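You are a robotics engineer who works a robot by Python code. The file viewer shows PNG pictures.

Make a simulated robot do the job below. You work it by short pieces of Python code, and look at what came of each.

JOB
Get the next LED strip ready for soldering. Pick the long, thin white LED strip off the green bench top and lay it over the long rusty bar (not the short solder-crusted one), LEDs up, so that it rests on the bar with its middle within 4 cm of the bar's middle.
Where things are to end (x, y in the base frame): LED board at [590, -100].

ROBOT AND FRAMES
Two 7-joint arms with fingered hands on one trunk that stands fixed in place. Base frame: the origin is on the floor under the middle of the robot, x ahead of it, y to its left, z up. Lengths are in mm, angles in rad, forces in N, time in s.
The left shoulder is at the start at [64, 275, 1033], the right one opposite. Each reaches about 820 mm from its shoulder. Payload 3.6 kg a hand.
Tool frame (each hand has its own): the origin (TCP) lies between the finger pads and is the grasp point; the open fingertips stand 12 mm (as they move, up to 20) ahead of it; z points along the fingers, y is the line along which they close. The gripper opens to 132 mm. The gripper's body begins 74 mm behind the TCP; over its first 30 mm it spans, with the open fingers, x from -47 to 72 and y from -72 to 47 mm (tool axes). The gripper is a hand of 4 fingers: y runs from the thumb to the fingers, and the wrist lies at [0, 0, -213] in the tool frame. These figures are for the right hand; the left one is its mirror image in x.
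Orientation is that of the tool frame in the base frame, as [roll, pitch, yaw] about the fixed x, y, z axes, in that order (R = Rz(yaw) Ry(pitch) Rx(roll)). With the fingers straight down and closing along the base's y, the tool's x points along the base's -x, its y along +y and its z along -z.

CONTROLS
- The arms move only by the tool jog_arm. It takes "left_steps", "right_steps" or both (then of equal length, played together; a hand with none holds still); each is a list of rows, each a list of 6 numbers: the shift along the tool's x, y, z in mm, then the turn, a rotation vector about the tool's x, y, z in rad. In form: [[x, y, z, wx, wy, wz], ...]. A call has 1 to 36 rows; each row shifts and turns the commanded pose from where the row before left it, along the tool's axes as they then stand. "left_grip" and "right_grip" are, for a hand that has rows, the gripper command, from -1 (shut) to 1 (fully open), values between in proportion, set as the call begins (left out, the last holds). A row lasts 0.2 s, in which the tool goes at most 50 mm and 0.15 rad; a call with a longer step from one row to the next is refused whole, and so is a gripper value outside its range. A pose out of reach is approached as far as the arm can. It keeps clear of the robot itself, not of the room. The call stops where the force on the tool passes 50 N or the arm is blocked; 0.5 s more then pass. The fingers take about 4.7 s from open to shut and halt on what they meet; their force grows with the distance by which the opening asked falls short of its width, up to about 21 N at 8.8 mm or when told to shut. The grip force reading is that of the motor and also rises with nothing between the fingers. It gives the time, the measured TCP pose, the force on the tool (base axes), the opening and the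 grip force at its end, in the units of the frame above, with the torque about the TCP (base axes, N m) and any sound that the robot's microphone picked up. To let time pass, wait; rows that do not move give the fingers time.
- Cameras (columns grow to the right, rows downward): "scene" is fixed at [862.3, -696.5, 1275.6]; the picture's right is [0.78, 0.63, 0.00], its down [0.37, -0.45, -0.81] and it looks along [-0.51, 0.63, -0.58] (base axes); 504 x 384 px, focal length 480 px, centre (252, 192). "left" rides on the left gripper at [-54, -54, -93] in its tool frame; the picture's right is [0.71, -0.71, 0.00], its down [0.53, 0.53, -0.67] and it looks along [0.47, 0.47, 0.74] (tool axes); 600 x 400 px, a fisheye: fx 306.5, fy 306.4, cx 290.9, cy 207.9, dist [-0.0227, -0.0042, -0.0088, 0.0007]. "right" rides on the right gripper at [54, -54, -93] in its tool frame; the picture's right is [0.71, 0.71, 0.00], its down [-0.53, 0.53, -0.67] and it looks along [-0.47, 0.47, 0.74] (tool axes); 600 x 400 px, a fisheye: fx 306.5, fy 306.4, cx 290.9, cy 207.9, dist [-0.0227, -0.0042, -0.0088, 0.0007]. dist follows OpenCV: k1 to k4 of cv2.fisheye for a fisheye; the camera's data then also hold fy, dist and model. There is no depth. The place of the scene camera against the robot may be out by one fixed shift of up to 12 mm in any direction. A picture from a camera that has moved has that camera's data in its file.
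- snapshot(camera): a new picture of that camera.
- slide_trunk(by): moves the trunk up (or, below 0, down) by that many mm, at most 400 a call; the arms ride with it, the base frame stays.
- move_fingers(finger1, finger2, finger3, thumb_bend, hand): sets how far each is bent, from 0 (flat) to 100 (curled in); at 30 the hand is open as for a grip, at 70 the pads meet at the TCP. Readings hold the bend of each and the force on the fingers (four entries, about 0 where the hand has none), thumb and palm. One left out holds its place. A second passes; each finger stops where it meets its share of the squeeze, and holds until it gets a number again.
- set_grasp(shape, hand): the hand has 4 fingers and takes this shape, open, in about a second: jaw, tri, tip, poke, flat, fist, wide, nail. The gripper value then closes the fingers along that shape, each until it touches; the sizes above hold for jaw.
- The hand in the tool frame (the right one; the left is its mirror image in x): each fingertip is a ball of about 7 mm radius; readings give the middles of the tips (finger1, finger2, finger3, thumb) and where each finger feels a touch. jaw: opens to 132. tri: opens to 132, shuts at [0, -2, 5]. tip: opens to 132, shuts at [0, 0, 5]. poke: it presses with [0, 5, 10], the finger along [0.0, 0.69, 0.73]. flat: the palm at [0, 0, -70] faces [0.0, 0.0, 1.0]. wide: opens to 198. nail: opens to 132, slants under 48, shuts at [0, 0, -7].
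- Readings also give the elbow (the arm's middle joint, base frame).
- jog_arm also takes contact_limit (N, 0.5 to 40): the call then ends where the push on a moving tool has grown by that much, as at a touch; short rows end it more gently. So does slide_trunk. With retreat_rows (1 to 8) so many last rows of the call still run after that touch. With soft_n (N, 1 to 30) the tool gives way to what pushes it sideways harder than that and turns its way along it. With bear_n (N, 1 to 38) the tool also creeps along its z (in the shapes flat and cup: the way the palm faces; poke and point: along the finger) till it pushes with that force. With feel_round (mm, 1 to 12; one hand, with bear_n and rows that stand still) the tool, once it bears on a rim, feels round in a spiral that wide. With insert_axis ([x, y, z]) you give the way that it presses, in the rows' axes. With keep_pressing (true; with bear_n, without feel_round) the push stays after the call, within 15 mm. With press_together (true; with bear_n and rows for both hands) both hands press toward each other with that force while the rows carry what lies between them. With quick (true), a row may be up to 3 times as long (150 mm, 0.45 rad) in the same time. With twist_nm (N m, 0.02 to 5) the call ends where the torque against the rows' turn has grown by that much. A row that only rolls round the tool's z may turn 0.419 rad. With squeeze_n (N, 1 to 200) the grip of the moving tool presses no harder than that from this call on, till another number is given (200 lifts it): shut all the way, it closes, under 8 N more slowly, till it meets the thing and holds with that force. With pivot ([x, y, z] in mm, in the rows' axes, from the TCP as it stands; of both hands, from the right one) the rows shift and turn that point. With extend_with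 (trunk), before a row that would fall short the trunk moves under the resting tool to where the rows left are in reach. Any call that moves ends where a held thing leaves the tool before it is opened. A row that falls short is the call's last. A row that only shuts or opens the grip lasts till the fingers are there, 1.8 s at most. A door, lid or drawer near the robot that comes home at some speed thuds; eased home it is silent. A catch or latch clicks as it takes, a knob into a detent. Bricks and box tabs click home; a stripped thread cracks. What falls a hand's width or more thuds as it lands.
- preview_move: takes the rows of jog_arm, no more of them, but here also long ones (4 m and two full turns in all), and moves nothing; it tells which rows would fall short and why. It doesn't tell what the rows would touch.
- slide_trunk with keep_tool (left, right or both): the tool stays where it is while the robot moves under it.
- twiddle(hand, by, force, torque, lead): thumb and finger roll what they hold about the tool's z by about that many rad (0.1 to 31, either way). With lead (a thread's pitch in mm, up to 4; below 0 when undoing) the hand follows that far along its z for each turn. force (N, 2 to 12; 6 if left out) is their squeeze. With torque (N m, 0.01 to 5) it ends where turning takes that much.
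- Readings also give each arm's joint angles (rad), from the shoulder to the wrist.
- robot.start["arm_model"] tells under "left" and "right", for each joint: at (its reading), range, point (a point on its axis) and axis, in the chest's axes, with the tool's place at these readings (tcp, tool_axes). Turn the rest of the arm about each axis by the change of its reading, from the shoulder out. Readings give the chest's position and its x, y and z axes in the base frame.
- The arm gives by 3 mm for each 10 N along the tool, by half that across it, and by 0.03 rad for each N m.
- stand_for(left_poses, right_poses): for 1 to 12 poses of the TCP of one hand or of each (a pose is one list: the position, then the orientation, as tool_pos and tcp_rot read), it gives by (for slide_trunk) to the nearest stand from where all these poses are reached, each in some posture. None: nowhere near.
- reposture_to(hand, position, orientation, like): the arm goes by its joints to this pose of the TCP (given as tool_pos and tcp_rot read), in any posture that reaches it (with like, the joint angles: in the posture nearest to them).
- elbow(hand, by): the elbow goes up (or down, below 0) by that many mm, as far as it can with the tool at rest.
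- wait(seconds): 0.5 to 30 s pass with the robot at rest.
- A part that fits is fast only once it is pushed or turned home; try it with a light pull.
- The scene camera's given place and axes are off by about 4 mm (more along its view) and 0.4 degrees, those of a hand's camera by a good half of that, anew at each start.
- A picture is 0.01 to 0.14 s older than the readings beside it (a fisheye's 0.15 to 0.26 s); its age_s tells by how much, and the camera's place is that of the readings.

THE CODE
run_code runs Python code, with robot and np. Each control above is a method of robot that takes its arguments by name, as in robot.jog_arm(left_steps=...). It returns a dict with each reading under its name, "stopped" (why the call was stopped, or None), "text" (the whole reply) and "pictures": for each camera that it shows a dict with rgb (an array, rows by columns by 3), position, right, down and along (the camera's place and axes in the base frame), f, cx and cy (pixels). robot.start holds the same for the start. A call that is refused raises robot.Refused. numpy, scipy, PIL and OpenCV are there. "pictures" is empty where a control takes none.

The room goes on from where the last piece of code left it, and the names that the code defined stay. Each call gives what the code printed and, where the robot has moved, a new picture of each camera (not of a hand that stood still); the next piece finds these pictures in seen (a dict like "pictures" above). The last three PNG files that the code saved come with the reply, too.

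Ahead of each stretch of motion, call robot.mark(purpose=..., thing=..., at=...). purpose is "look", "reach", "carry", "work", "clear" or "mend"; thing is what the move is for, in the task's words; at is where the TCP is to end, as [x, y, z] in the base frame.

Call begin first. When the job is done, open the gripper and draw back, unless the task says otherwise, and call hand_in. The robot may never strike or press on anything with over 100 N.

Request:
begin()

```text
The code runs in /workdir/runs/start0.
time_s: 0.0
left_tool_pos: [418.4, 11.3, 999.6]
left_tcp_rot: [-3.14, -0.001, -3.141]
left_ft_force: [0.3, -0.1, 0.1]
left_moment: [0.02, -0.02, 0.01]
left_finger_gap: 131.8
left_grasp_force: 0.0
left_shape: jaw
left_bend: [30.0, 30.0, 30.0, 30.0]
left_finger forces: [0.0, 0.0, 0.0, 0.0, 0.0, 0.0]
left_fingertips: [[-73.3, 0.6, 5.5], [0.5, 73.5, 5.0], [72.7, 0.9, 5.2], [0.4, -73.0, 5.0]]
left_joint angles: [1.854, 0.485, -0.956, 1.508, -1.361, 1.923, -0.082]
left_elbow: [366.4, 276.4, 1110.6]
right_tool_pos: [352.5, -366.7, 1016.6]
right_tcp_rot: [3.14, 0.0, 3.142]
right_ft_force: [0.2, -0.5, 0.3]
right_moment: [0.01, 0.0, -0.02]
right_finger_gap: 131.9
right_grasp_force: 0.1
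right_shape: jaw
right_bend: [30.0, 30.0, 30.0, 30.0]
right_finger forces: [0.0, 0.0, 0.0, 0.0, 0.0, 0.1]
right_fingertips: [[71.7, -0.1, 5.4], [0.0, 72.1, 5.3], [-71.3, 0.2, 6.1], [0.3, -73.2, 5.8]]
right_joint angles: [1.328, 1.566, -0.538, 2.03, 2.044, -2.011, -0.623]
right_elbow: [183.6, -557.1, 1097.5]
trunk travel left (down, up): [-288.0, 388.0]
chest position: [23.2, 0.1, 1011.6]
chest axes: [[0.9944, -0.0002, -0.1054], [0.0002, 1.0, 0.0], [0.1054, -0.0001, 0.9944]]
at 0 s; pictures: scene, right, left
```

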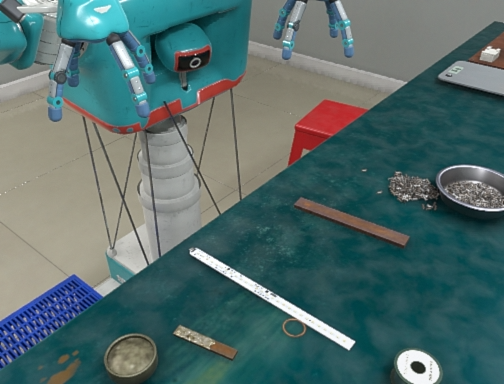

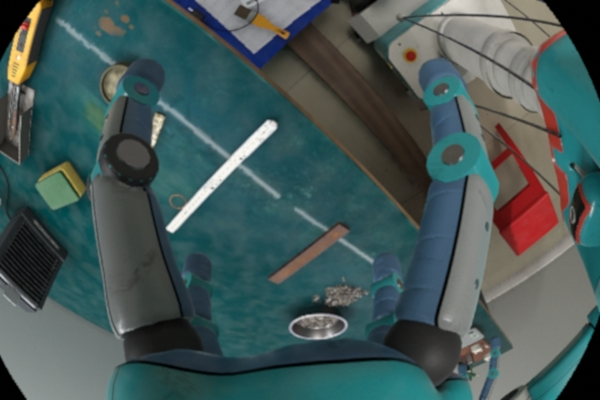

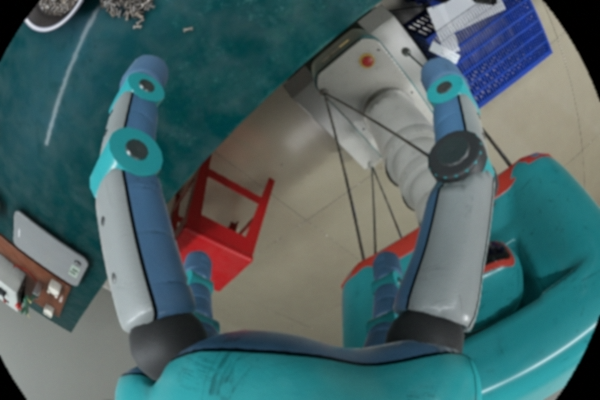

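```python
import cv2
from PIL import Image
P=robot.start['pictures']
for k,p in P.items():
    print(k,{a:b for a,b in p.items() if a!='rgb'})
print(robot.start.keys())
print(robot.start['arm_model'])
def crop(p,box,s,name):
    im=Image.fromarray(np.asarray(p['rgb']).astype(np.uint8)).crop(box)
    im=im.resize((im.width*s,im.height*s),Image.BICUBIC); im.save(name)
crop(P['scene'],(170,230,370,370),6,'a.png')
crop(P['scene'],(280,180,430,260),8,'b.png')
crop(P['right'],(150,100,370,300),5,'c.png')
```

```text
scene {'position': array([ 862.3, -696.5, 1275.6]), 'right': array([0.7754, 0.6315, 0.    ]), 'down': array([ 0.3679, -0.4517, -0.8128]), 'along': array([-0.5133,  0.6302, -0.5825]), 'f': 480.3, 'cx': 252.0, 'cy': 192.0, 'age_s': 0.077}
right {'position': array([ 299.8, -421. , 1109.6]), 'right': array([-7.088e-01,  7.054e-01,  3.000e-04]), 'down': array([0.5258, 0.5281, 0.6668]), 'along': array([ 0.4702,  0.4728, -0.7453]), 'f': 306.5, 'cx': 290.9, 'cy': 207.9, 'fy': 306.4, 'dist': array([-0.0227, -0.0042, -0.0088,  0.0007]), 'model': 'fisheye', 'age_s': 0.213}
left {'position': array([ 473.2,  -40.7, 1093.9]), 'right': array([-7.068e-01, -7.074e-01, -1.000e-04]), 'down': array([-0.5263,  0.5257,  0.6684]), 'along': array([-0.4728,  0.4724, -0.7439]), 'f': 306.5, 'cx': 290.9, 'cy': 207.9, 'fy': 306.4, 'dist': array([-0.0227, -0.0042, -0.0088,  0.0007]), 'model': 'fisheye', 'age_s': 0.187}
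dict_keys(['stopped', 'text', 'time_s', 'left_tool_pos', 'left_tcp_rot', 'left_ft_force', 'left_moment', 'left_finger_gap', 'left_grasp_force', 'left_shape', 'left_bend', 'left_finger forces', 'left_fingertips', 'left_joint angles', 'left_elbow', 'right_tool_pos', 'right_tcp_rot', 'right_ft_force', 'right_moment', 'right_finger_gap', 'right_grasp_force', 'right_shape', 'right_bend', 'right_finger forces', 'right_fingertips', 'right_joint angles', 'right_elbow', 'trunk travel left (down, up)', 'chest position', 'chest axes', 'pictures', 'arm_model'])
{'left': {'at': [1.85406, 0.48433, -0.95574, 1.50849, -1.36118, 1.92283, -0.0829], 'range': [[-1.15192, 2.96706], [-0.40143, 2.56563], [-2.56563, 2.56563], [0.03491, 2.51327], [-2.86234, 2.86234], [-2.00713, 2.00713], [-3.00197, 3.00197]], 'point': [[18.9, 214.6, 1.4], [38.2, 275.1, 26.0], [126.5, 283.9, 55.7], [332.1, 276.9, 134.8], [363.3, 195.1, 175.8], [371.3, 11.9, 244.5], [377.1, 11.9, 189.8]], 'axis': [[0.0003, -0.9554, -0.2955], [-0.2804, -0.2837, 0.917], [-0.9436, -0.094, -0.3176], [0.3307, -0.319, -0.8882], [-0.0409, 0.9354, -0.3512], [0.991, 0.0827, 0.1049], [-0.1053, 0.0, 0.9944]], 'slides': [False, False, False, False, False, False, False], 'tcp': [393.8, 11.9, 32.8], 'tool_axes': [[-0.9944, 0.0, -0.1053], [0.0, 1.0, 0.0], [0.1053, 0.0, -0.9944]]}, 'right': {'at': [1.3282, 1.56504, -0.53686, 2.03017, 2.04396, -2.01132, -0.62326], 'range': [[-1.15192, 2.96706], [-0.40143, 2.56563], [-2.56563, 2.56563], [0.03491, 2.51327], [-2.86234, 2.86234], [-2.00713, 2.00713], [-3.00197, 3.00197]], 'point': [[18.9, -214.5, 1.4], [38.4, -278.0, 16.0], [65.7, -365.3, 36.0], [149.3, -558.5, 101.2], [209.9, -510.5, 159.2], [303.8, -366.5, 253.0], [309.6, -366.5, 198.3]], 'axis': [[-0.0003, -0.9553, 0.2956], [-0.2394, -0.2869, -0.9276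], [0.292, -0.9324, 0.213], [-0.6732, -0.0421, 0.7383], [0.4795, 0.7351, 0.4792], [0.8078, -0.5831, 0.0861], [0.1055, -0.0007, -0.9944]], 'slides': [False, False, False, False, False, False, False], 'tcp': [326.3, -366.7, 41.3], 'tool_axes': [[-0.9944, -0.0007, -0.1055], [-0.0006, 1.0, -0.0008], [0.1055, -0.0007, -0.9944]]}}
at 0 s; pictures: a.png, b.png, c.png
```

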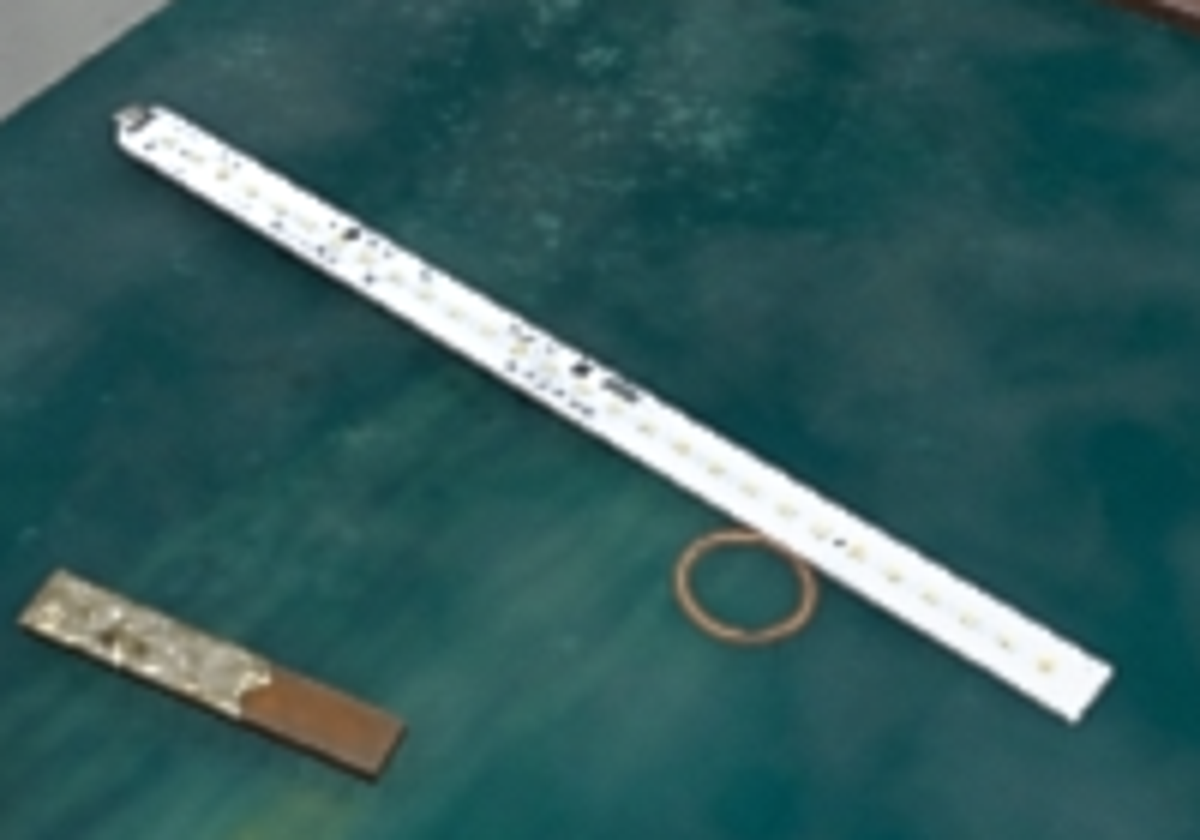

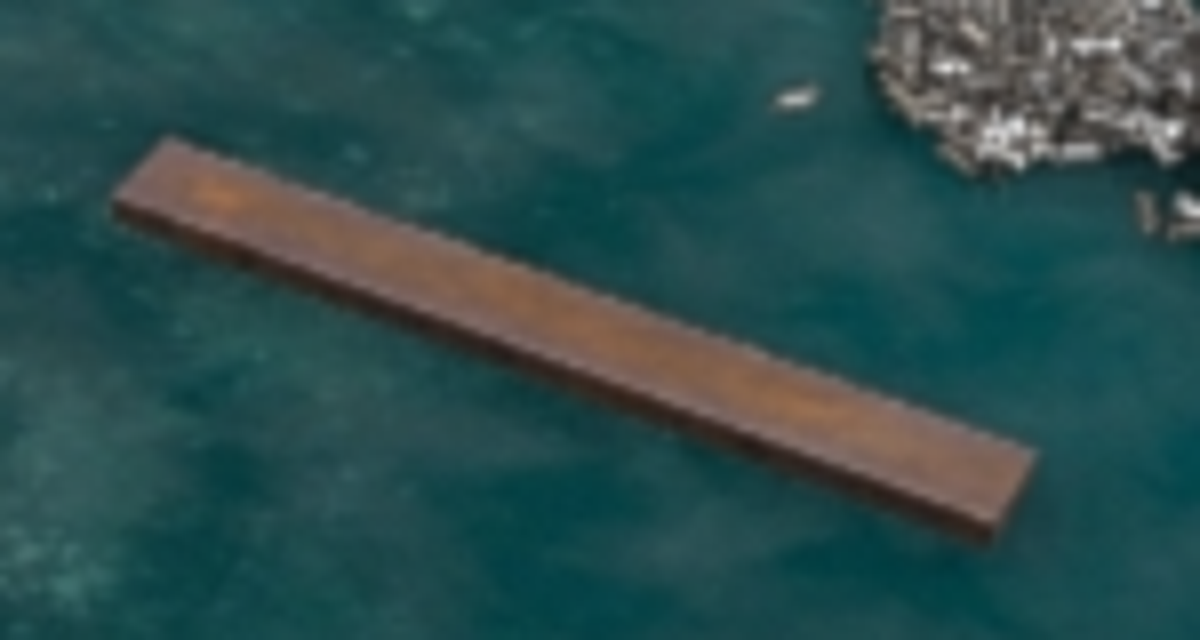

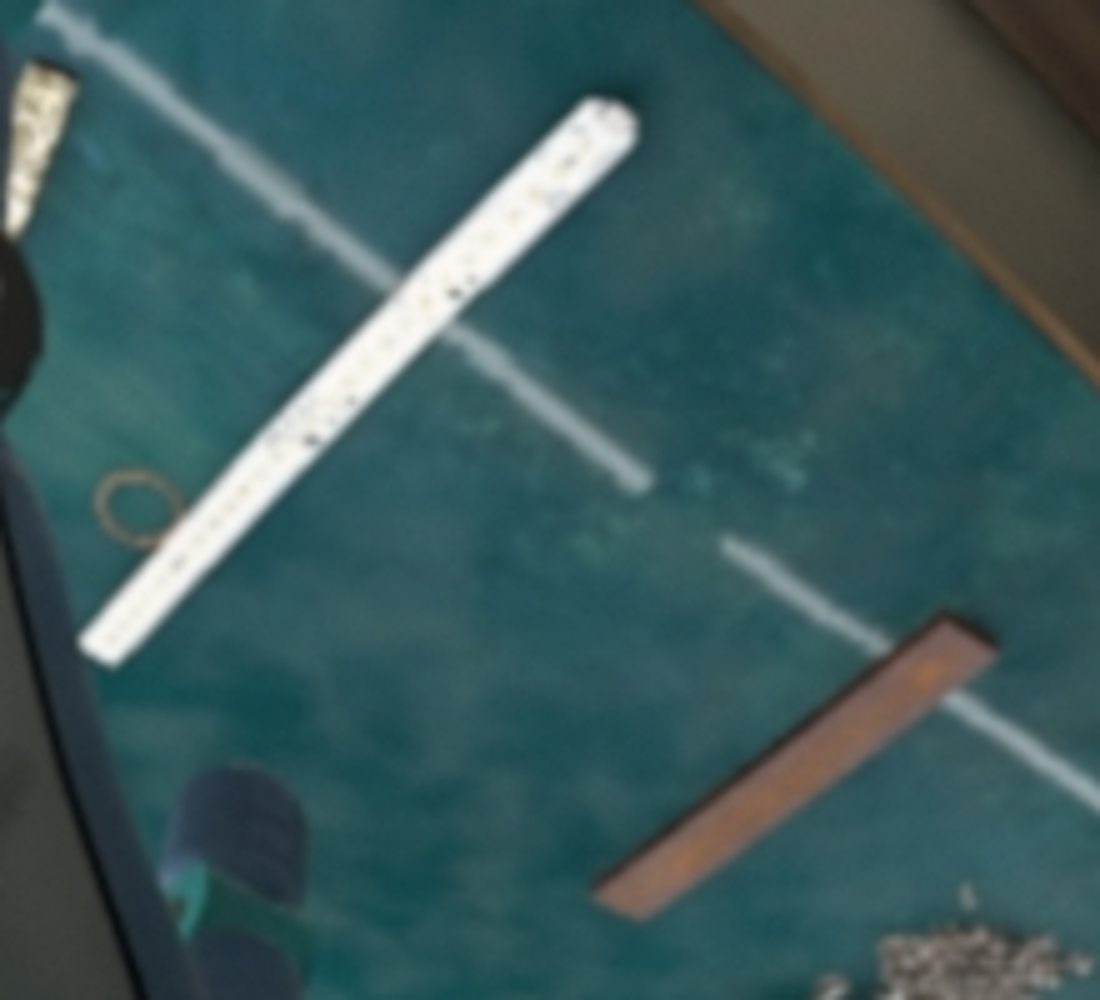

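```python
from scipy.spatial.transform import Rotation as Rot
def ray(p,u,v):
    if p.get('model')=='fisheye':
        K=np.array([[p['f'],0,p['cx']],[0,p['fy'],p['cy']],[0,0,1]])
        x,y=cv2.fisheye.undistortPoints(np.array([[[u,v]]],float),K,np.array(p['dist'],float))[0,0]
    else: x,y=(u-p['cx'])/p['f'],(v-p['cy'])/p['f']
    d=x*np.array(p['right'])+y*np.array(p['down'])+np.array(p['along'])
    return np.array(p['position'],float),d/np.linalg.norm(d)
def proj(p,X):
    d=np.array(X,float)-p['position']; c=np.array([d@p['right'],d@p['down'],d@p['along']])
    if p.get('model')=='fisheye':
        r=np.hypot(c[0],c[1]); th=np.arctan2(r,c[2]); k=p['dist']
        td=th*(1+k[0]*th**2+k[1]*th**4+k[2]*th**6+k[3]*th**8)
        return np.array([p['cx']+p['f']*td*c[0]/r,p['cy']+p['fy']*td*c[1]/r])
    return np.array([p['cx']+p['f']*c[0]/c[2],p['cy']+p['f']*c[1]/c[2]])
def tri(*rs):
    A=np.zeros((3,3));b=np.zeros(3)
    for o,d in rs:
        M=np.eye(3)-np.outer(d,d);A+=M;b+=M@o
    X=np.linalg.solve(A,b)
    return X,[np.linalg.norm(np.cross(X-o,d)) for o,d in rs]
def onz(p,u,v,z):
    o,d=ray(p,u,v); return o+d*(z-o[2])/d[2]
np.set_printoptions(precision=1,suppress=True)
S,R=P['scene'],P['right']
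pairs={'s far+':((170+1113/6,230+672/6),(150+112/5,100+668/5)),
's far-':((170+1075/6,230+722/6),(150+78/5,100+645/5)),
's near+':((170+160/6,230+107/6),(150+640/5,100+135/5)),
's near-':((170+118/6,230+145/6),(150+590/5,100+97/5)),
'chip1':((170+351/6,230+234/6),(150+456/5,100+293/5)),
'chip2':((170+581/6,230+370/6),(150+312/5,100+440/5)),
'ring':((170+745/6,230+586/6),(150+140/5,100+509/5)),
'b near-':((280+112/8,180+197/8),(150+945/5,100+615/5)),
'b near+':((280+170/8,180+135/8),(150+998/5,100+652/5)),
'b far-':((280+995/8,180+525/8),(150+592/5,100+898/5)),
'b far+':((280+1040/8,180+455/8),(150+642/5,100+922/5))}
for k,(a,b) in pairs.items():
    X,e=tri(ray(S,*a),ray(R,*b)); print(k,X,np.array(e))
```

```text
s far+ [ 717.9 -303.1  752.8] [2.1 2.1]
s far- [ 717.7 -318.6  751.9] [2.4 2.4]
s near+ [ 434.8 -309.2  758.8] [1.6 1.6]
s near- [ 436.  -325.7  757.9] [1.9 1.9]
chip1 [ 504.9 -311.9  758.1] [1.8 1.8]
chip2 [ 576.7 -309.9  756.2] [1.8 1.8]
ring [ 642.8 -334.7  752.9] [2.3 2.3]
b near- [ 489.1 -119.8  758.6] [0. 0.]
b near+ [486.8 -94.  759.7] [0.3 0.3]
b far- [688.2 -94.9 758. ] [1.2 1.2]
b far+ [686.2 -69.3 758.2] [1.2 1.2]
at 0 s; pictures: none, as the robot has not moved
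```

```python
def avg(cam,n=8):
    ps=[robot.snapshot(camera=cam)['pictures'][cam] for _ in range(n)]
    p=dict(ps[-1]); p['rgb']=np.mean([np.asarray(q['rgb'],float) for q in ps],0); return p
S0=avg('scene');R0=avg('right')
crop(S0,(180,238,260,298),14,'a.png')
crop(S0,(270,295,365,360),12,'b.png')
crop(R0,(225,110,290,175),14,'c.png')
def Rm(rpy): return Rot.from_euler('xyz',rpy).as_matrix()
def down(yaw): return Rot.from_euler('z',yaw).as_matrix()@np.diag([-1.,1,-1])
def rows_for(p0,R0_,poses):
    rows=[];p=np.array(p0,float);Rr=R0_
    for q,Q in poses:
        rows.append([*map(float,Rr.T@(np.array(q)-p)),*map(float,Rot.from_matrix(Rr.T@Q).as_rotvec())]);p=np.array(q,float);Rr=Q
    return rows
st=robot.start
rows=rows_for(st['right_tool_pos'],Rm(st['right_tcp_rot']),[([500,-330,930],down(.02)),([577,-314,820],down(.02)),([577,-314,755],down(.02)),([577,-314,810],down(.02)),([588,-96,810],down(.124)),([588,-96,760],down(.124))])
print(robot.preview_move(right_steps=rows)['text'])
```

```text
every row is in reach
right fingertips at the last pose, as now bent (base frame): [[516.0, -105.0, 755.0], [578.0, -25.0, 755.0], [659.0, -88.0, 755.0], [596.0, -169.0, 755.0]]
at 0 s; pictures: scene, a.png, b.png, c.png
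```

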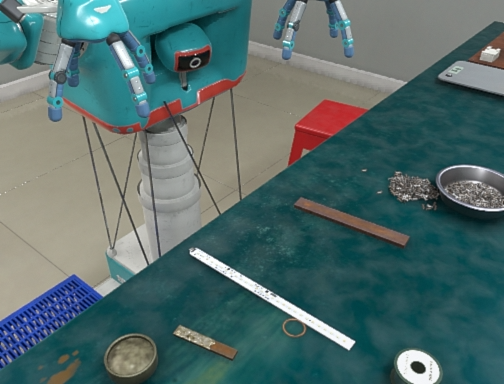

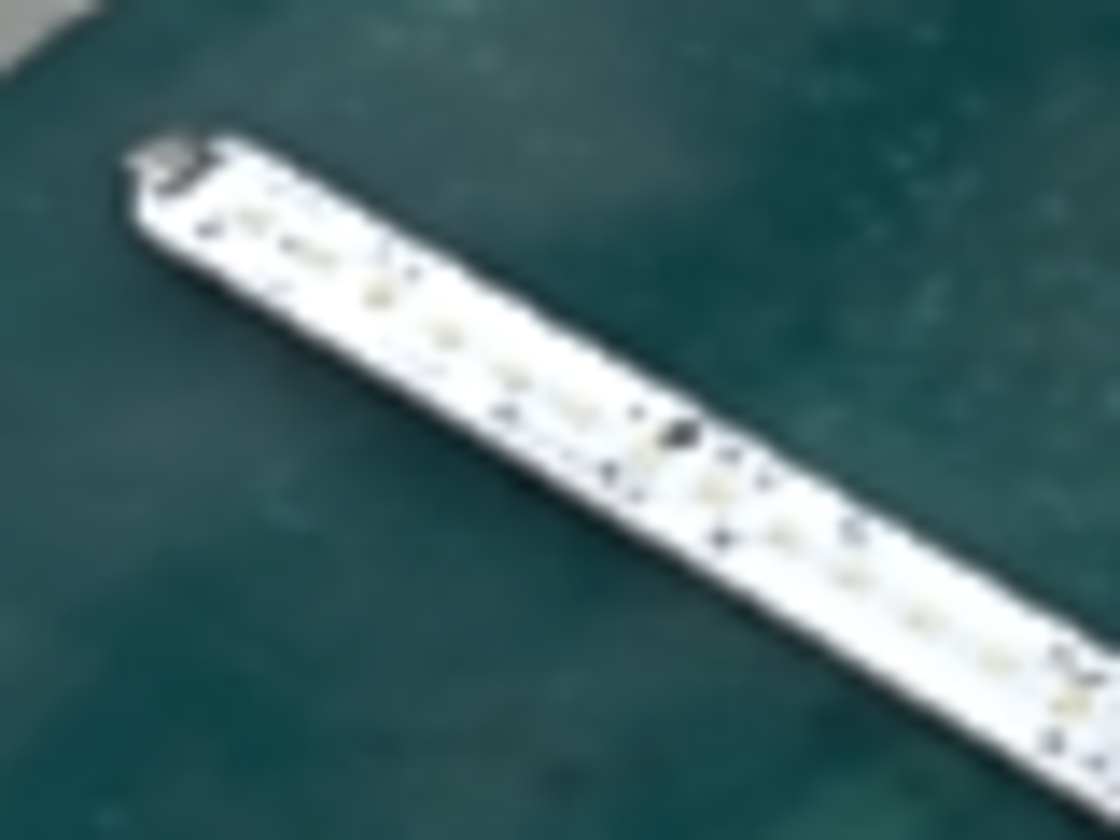

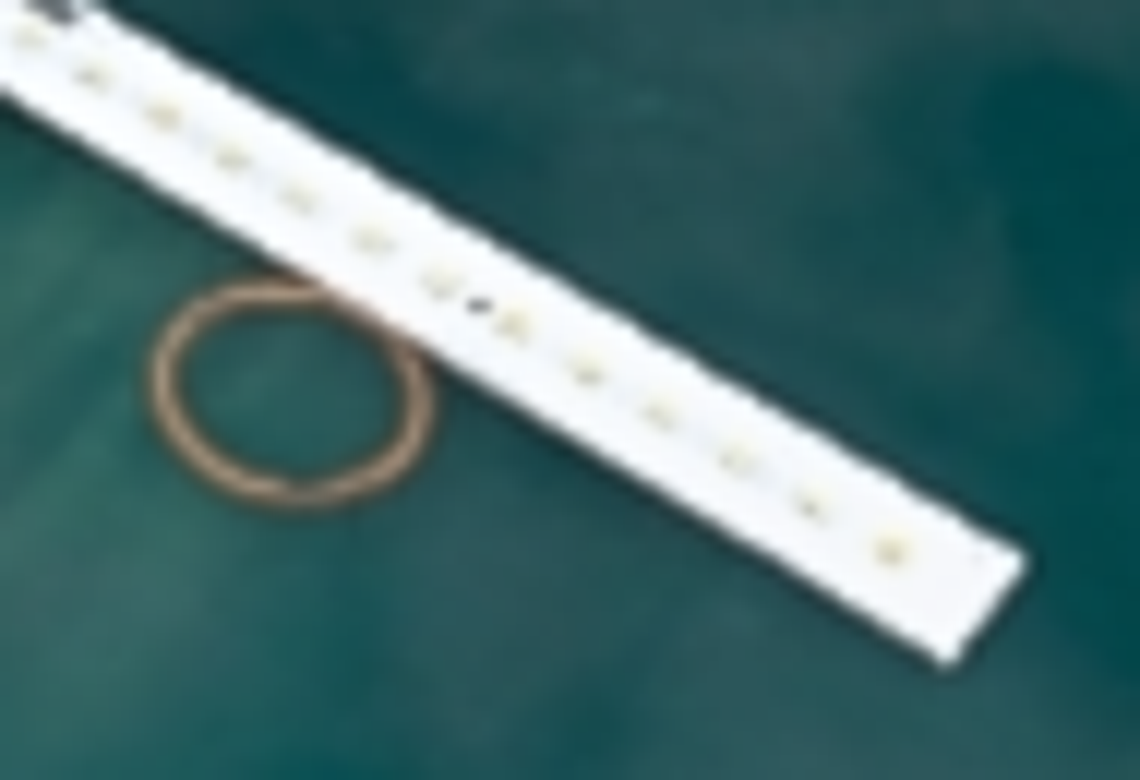

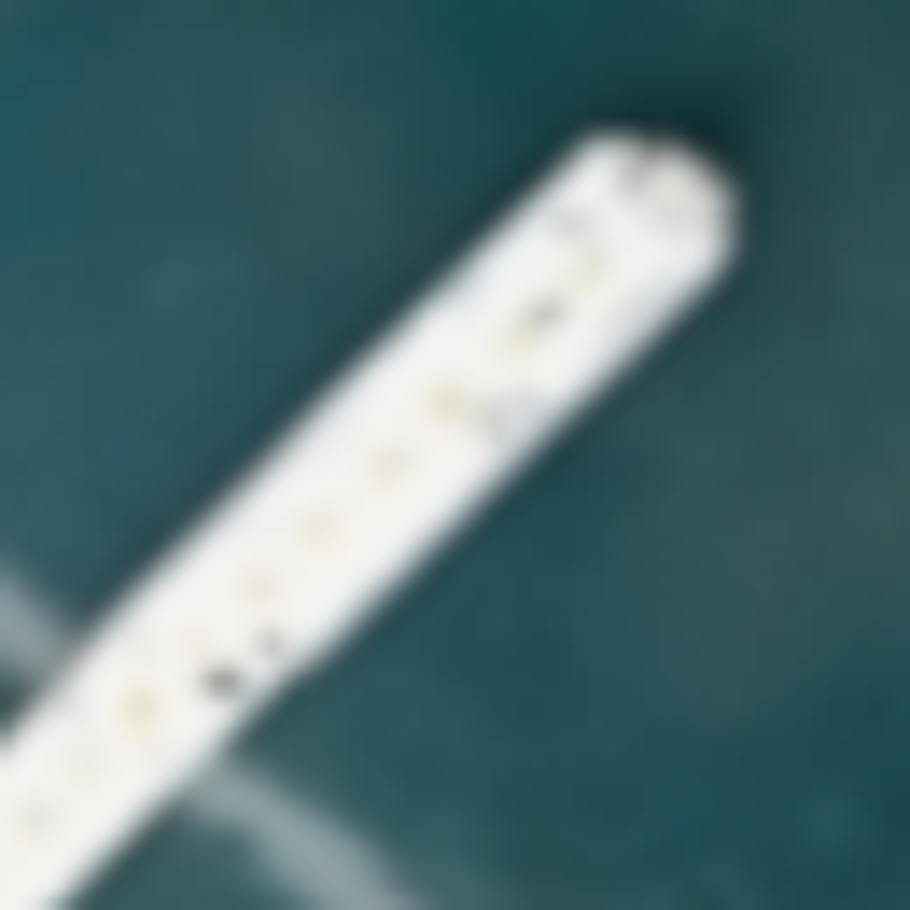

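```python
def bez(ctrl,n,Ra,Rb):
    from math import comb
    ctrl=np.array(ctrl,float);m=len(ctrl)-1
    ts=np.linspace(0,1,400)
    C=sum(comb(m,i)*((1-ts)**(m-i)*ts**i)[:,None]*ctrl[i] for i in range(m+1))
    L=np.r_[0,np.cumsum(np.linalg.norm(np.diff(C,axis=0),axis=1))];L/=L[-1]
    rv=Rot.from_matrix(Ra.T@Rb).as_rotvec();out=[]
    for k in range(1,n+1):
        t=k/n;s=t*t*(3-2*t)
        out.append((np.array([np.interp(s,L,C[:,j]) for j in range(3)]),Ra@Rot.from_rotvec(rv*s).as_matrix()))
    return out
def show(r):
    print('\n'.join(l for l in r['text'].split('\n') if not l.startswith('left')))
robot.mark(purpose='reach',thing='LED strip',at=[577,-314,810])
r=robot.set_grasp(shape='nail',hand='right')
p0=np.array(r['right_tool_pos']);Ra=Rm(r['right_tcp_rot'])
r=robot.jog_arm(right_steps=rows_for(p0,Ra,bez([p0,[560,-318,930],[577,-314,810]],17,Ra,down(.023))),right_grip=-0.56)
show(r)
```

```text
time_s: 5.4
right_tool_pos: [577.6, -314.4, 811.4]
right_tcp_rot: [-3.141, 0.002, -3.123]
right_ft_force: [-0.2, 0.4, -0.8]
right_moment: [0.0, -0.01, -0.03]
right_finger_gap: 29.6
right_grasp_force: 0.0
right_shape: nail
right_bend: [6.0, 66.0, 6.0, 55.0]
right_finger forces: [0.1, 0.0, 0.0, 0.1, 0.0, 0.0]
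right_fingertips: [[94.8, -0.4, -8.5], [-0.5, 20.9, -7.2], [-94.9, -0.9, -7.6], [-0.6, -22.2, -7.3]]
right_joint angles: [1.398, 0.974, -1.122, 1.295, 1.536, -1.6, -0.984]
right_elbow: [321.6, -452.0, 1018.6]
right joints allow a turn about the tool's z of: [4.014, -1.92]
trunk travel left (down, up): [-288.0, 388.0]
chest position: [23.5, 0.2, 1011.3]
chest axes: [[0.9944, -0.0001, -0.1059], [0.0001, 1.0, 0.0], [0.1059, 0.0, 0.9944]]
at 5 s; pictures: scene, right
```

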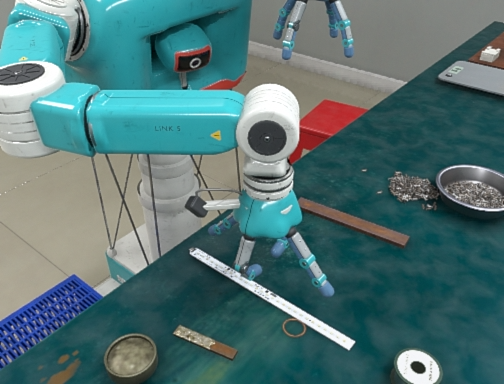

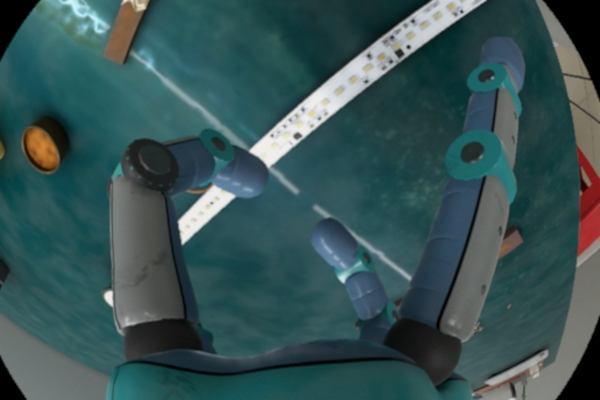

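```python
R1=avg('right');S1=avg('scene')
print({a:b for a,b in R1.items() if a!='rgb'})
crop(R1,(170,90,380,290),6,'a.png')
crop(R1,(320,0,500,120),7,'b.png')
crop(S1,(185,200,365,355),7,'c.png')
```

```text
{'position': array([ 525.7, -367.7,  905. ]), 'right': array([-0.7,  0.7, -0. ]), 'down': array([0.5, 0.5, 0.7]), 'along': array([ 0.5,  0.5, -0.7]), 'f': 306.5, 'cx': 290.9, 'cy': 207.9, 'fy': 306.4, 'dist': array([-0., -0., -0.,  0.]), 'model': 'fisheye', 'age_s': 0.223}
at 5 s; pictures: a.png, b.png, c.png
```

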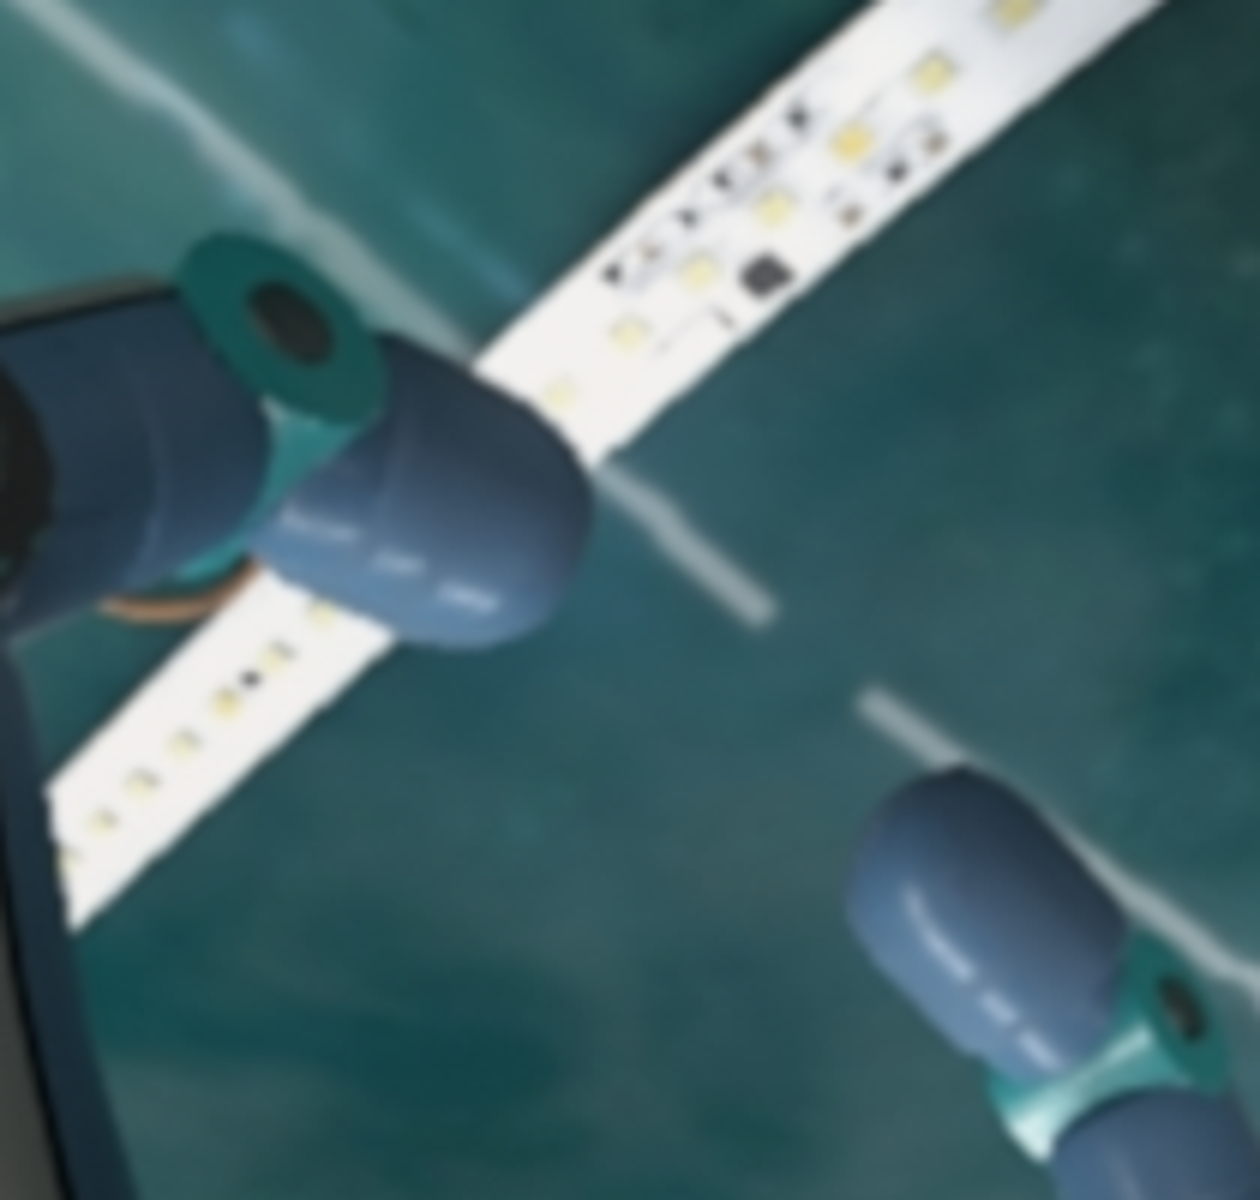

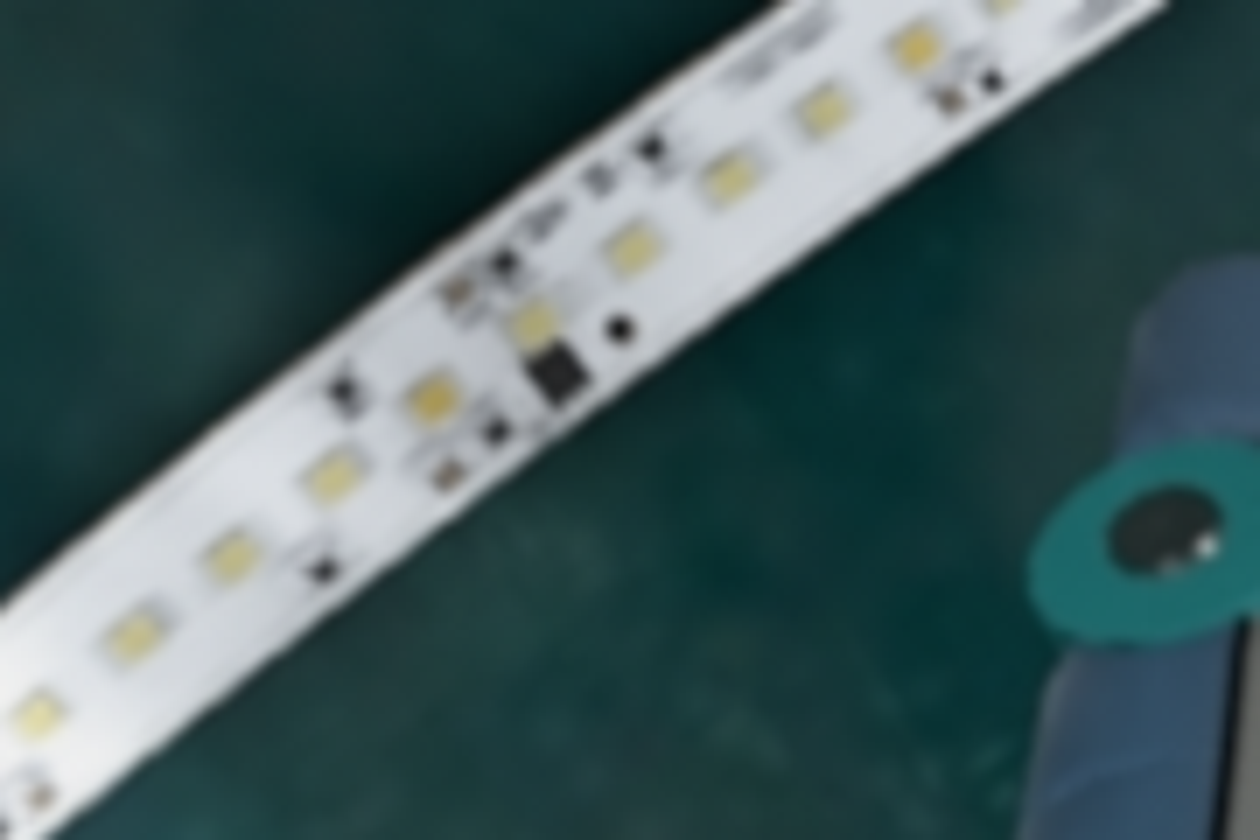

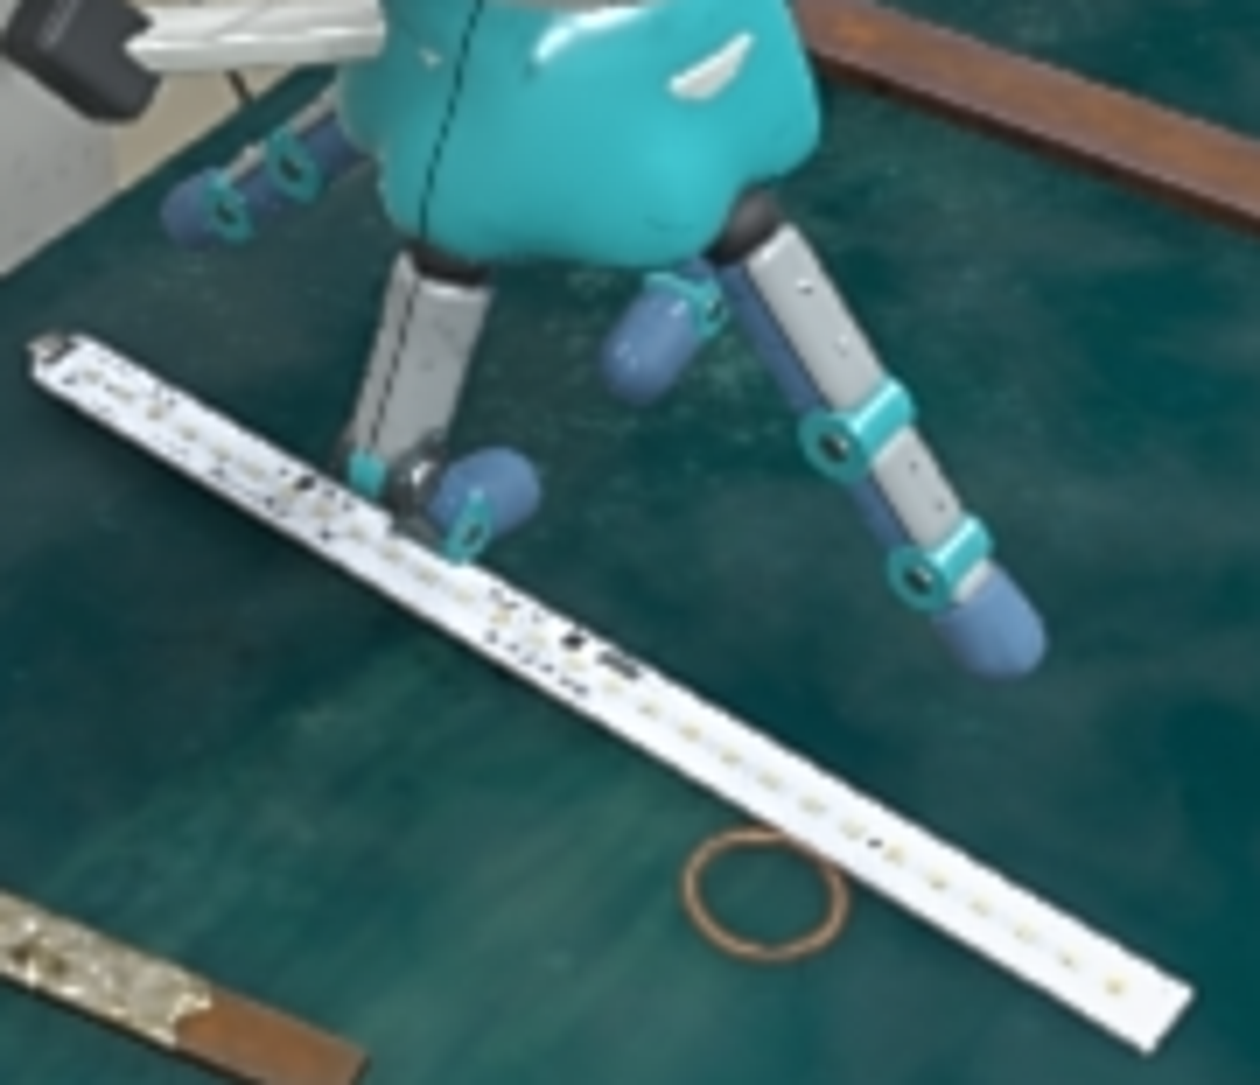

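```python
def dark(p,u,v,w=2):
    g=np.asarray(p['rgb'],float).mean(2);g=cv2.resize(g,None,fx=10,fy=10,interpolation=cv2.INTER_CUBIC);g=cv2.GaussianBlur(g,(0,0),6)
    a,b=int((u-w)*10),int((v-w)*10);sub=g[b:b+int(20*w),a:a+int(20*w)]
    j,i=np.unravel_index(sub.argmin(),sub.shape);return ((a+i+.5)/10,(b+j+.5)/10)
F={'chip1':(dark(S0,228.5,269,1),dark(R0,240.8,158.7,1),(320+557/7,375/7)),
'chip2':(dark(S0,266.8,291.7,1),dark(R0,212.4,188,1),(170+766/6,90+276/6)),
'dot':(dark(S0,310,320.4,1),dark(R0,185.6,212.8,1),(170+251/6,90+680/6))}
for k,(a,b,c) in F.items():
    print(k,a,b,c)
    for nm,rs in [('S,R0',(ray(S0,*a),ray(R0,*b))),('S,R1',(ray(S0,*a),ray(R1,*c))),('R0,R1',(ray(R0,*b),ray(R1,*c))),('all',(ray(S0,*a),ray(R0,*b),ray(R1,*c)))]:
        X,e=tri(*rs);print('  ',nm,X,np.array(e))
# fingertips projection check
Rt=Rm(r['right_tcp_rot']);pt=np.array(r['right_tool_pos'])
for nm,p,box,s in [('a.png',R1,(170,20,540,290),4),('c.png',S1,(185,200,365,355),7)]:
    crop(p,box,s,nm);im=np.array(Image.open(nm))
    for t in r['right_fingertips']:
        X=pt+Rt@np.array(t);uv=(proj(p,X)-box[:2])*s
        rad=7*p['f']/np.linalg.norm(X-p['position'])*s
        cv2.circle(im,tuple(int(x) for x in uv),int(rad),(255,0,0),1)
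    Image.fromarray(im).save(nm)
```

```text
chip1 (np.float64(228.75), np.float64(269.05)) (np.float64(241.15), np.float64(158.85)) (399.57142857142856, 53.57142857142857)
   S,R0 [ 505.3 -311.7  758.1] [1.8 1.8]
   S,R1 [ 507.2 -312.1  759.7] [2.8 2.8]
   R0,R1 [ 508.  -308.5  755.5] [0.6 0.6]
   all [ 506.4 -310.7  757.8] [3.1 0.8 2.6]
chip2 (np.float64(266.95), np.float64(291.65)) (np.float64(212.55), np.float64(188.25)) (297.6666666666667, 136.0)
   S,R0 [ 576.8 -309.6  756.2] [2. 2.]
   S,R1 [ 577.7 -309.9  757.5] [2.5 2.5]
   R0,R1 [ 579.9 -306.5  754.2] [0.5 0.5]
   all [ 577.5 -309.   756.8] [3.  1.1 2.1]
dot (np.float64(309.95), np.float64(320.55)) (np.float64(185.55), np.float64(212.85)) (211.83333333333334, 203.33333333333331)
   S,R0 [ 653.1 -312.6  754.4] [2.1 2.1]
   S,R1 [ 653.2 -312.4  754.8] [2.5 2.5]
   R0,R1 [ 653.5 -310.6  756. ] [0.4 0.4]
   all [ 653.3 -311.8  755. ] [3.1 1.2 1.9]
at 5 s; pictures: a.png, c.png
```

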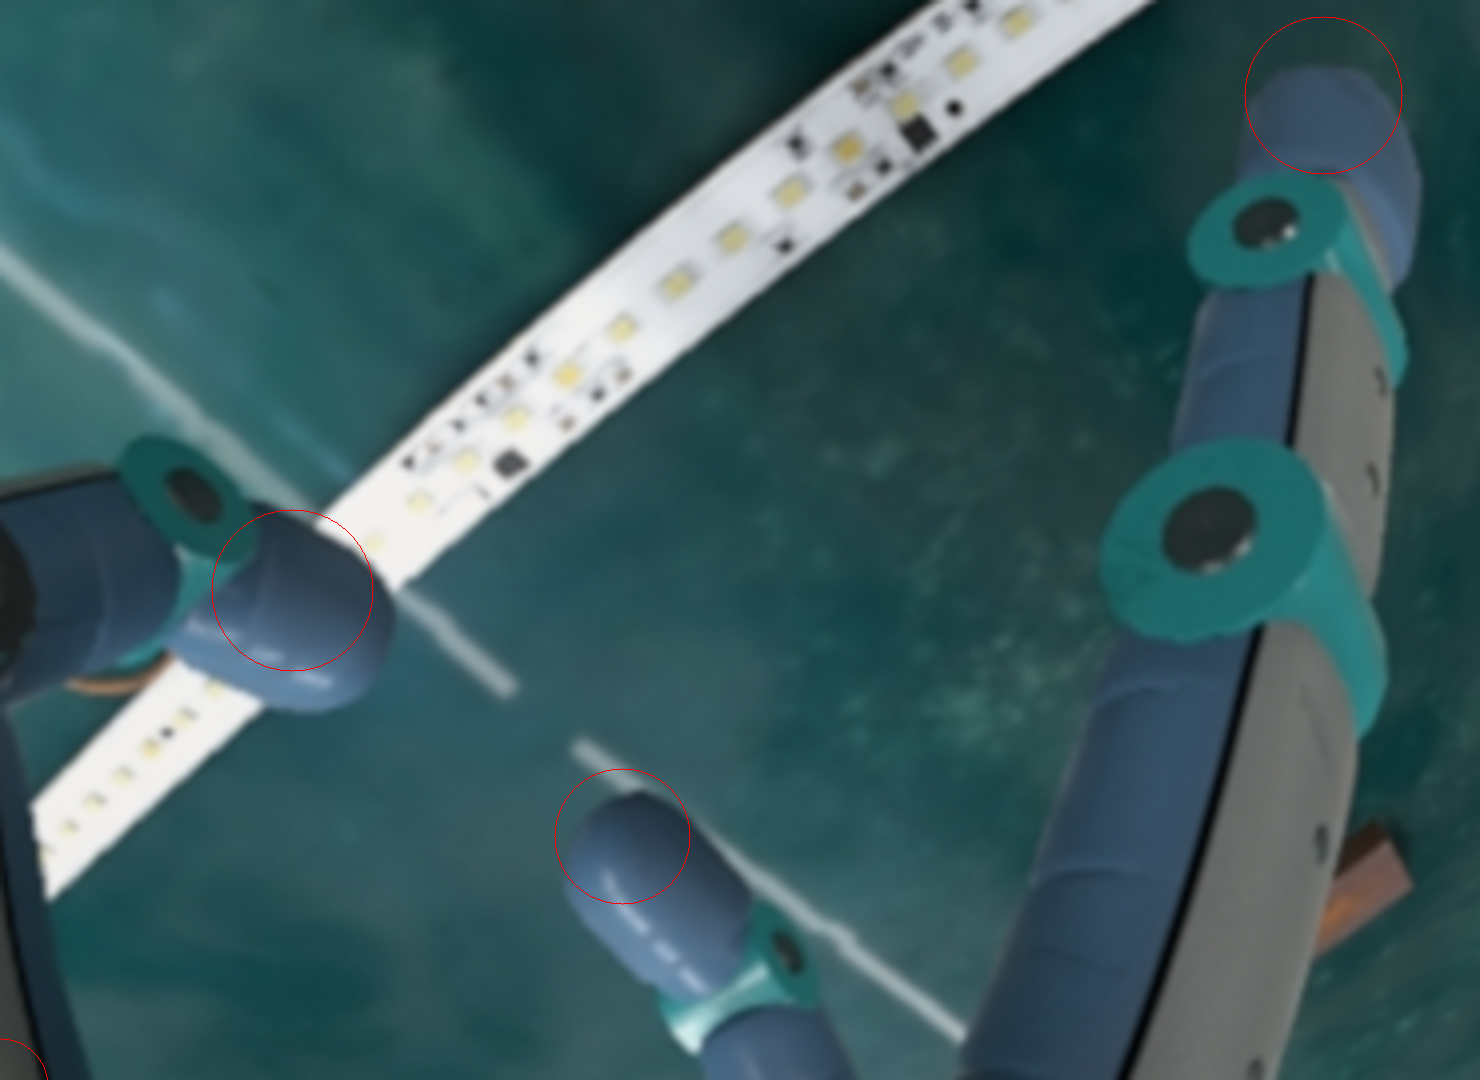

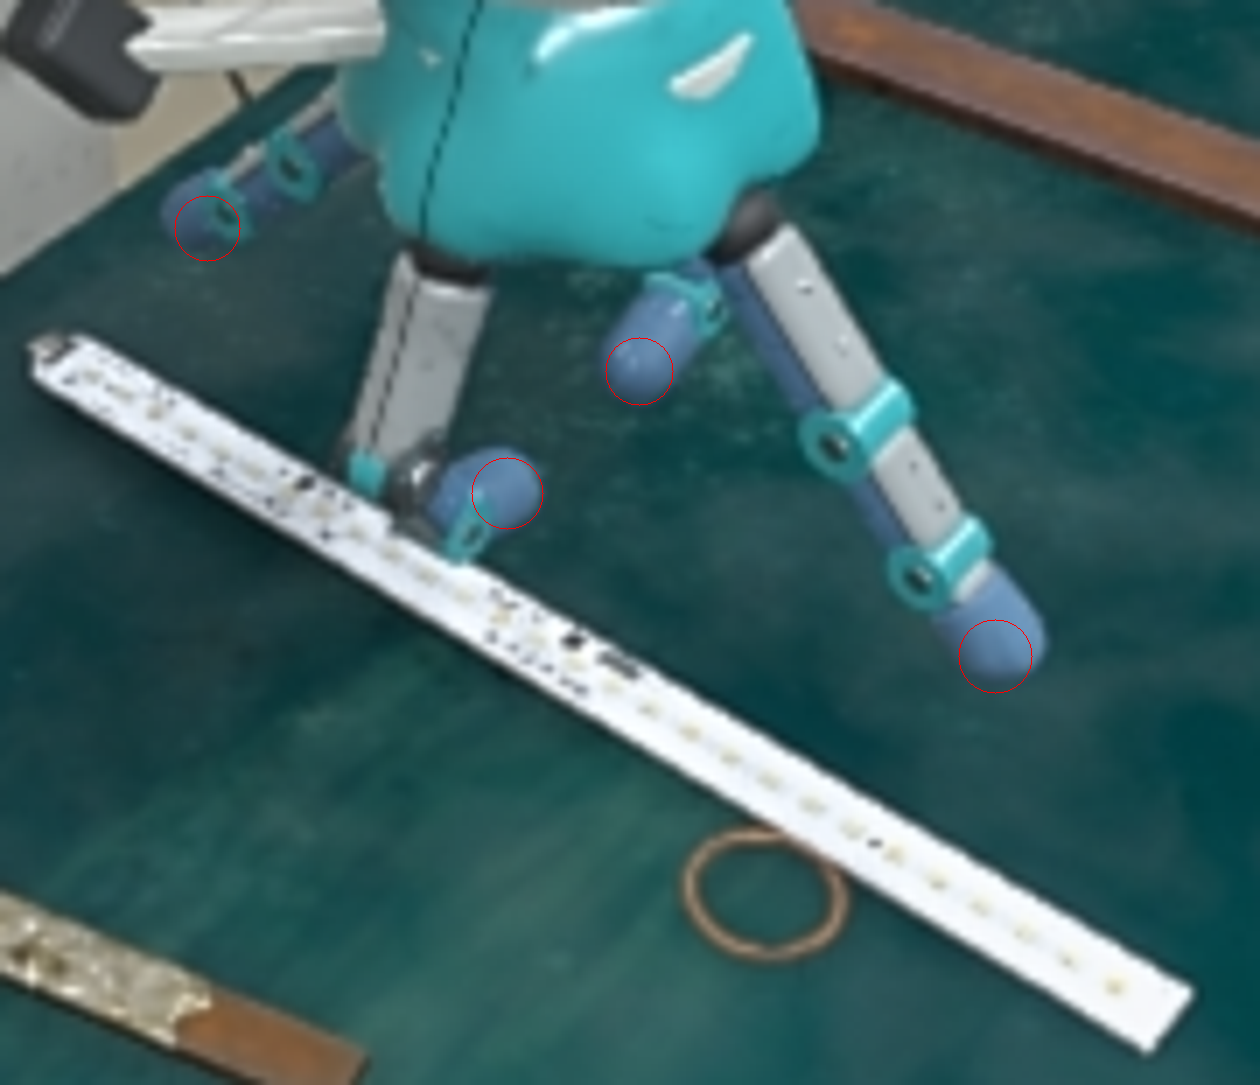

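```python
def projN(p,X):
    d=X-p['position']; a,b,c=d@p['right'],d@p['down'],d@p['along']
    if p.get('model')=='fisheye':
        rr=np.hypot(a,b)+1e-9; th=np.arctan2(rr,c); k=p['dist']
        td=th*(1+k[0]*th**2+k[1]*th**4+k[2]*th**6+k[3]*th**8)
        return p['cx']+p['f']*td*a/rr,p['cy']+p['fy']*td*b/rr
    return p['cx']+p['f']*a/c,p['cy']+p['f']*b/c
def ortho(p,z,x0,x1,y0,y1,s):
    xs=np.arange(x0,x1,1/s);ys=np.arange(y1,y0,-1/s)
    X,Y=np.meshgrid(xs,ys);u,v=projN(p,np.stack([X,Y,np.full_like(X,z)],-1))
    return cv2.remap(np.asarray(p['rgb'],np.float32),(u-.5).astype(np.float32),(v-.5).astype(np.float32),cv2.INTER_CUBIC)
for nm,p in [('a.png',S0),('b.png',R0),('c.png',R1)]:
    o=ortho(p,752,380,780,-560,-60,2.4)
    Image.fromarray(np.clip((o-15)*2.0,0,255).astype(np.uint8)).save(nm)
```

```text
at 5 s; pictures: a.png, b.png, c.png
```

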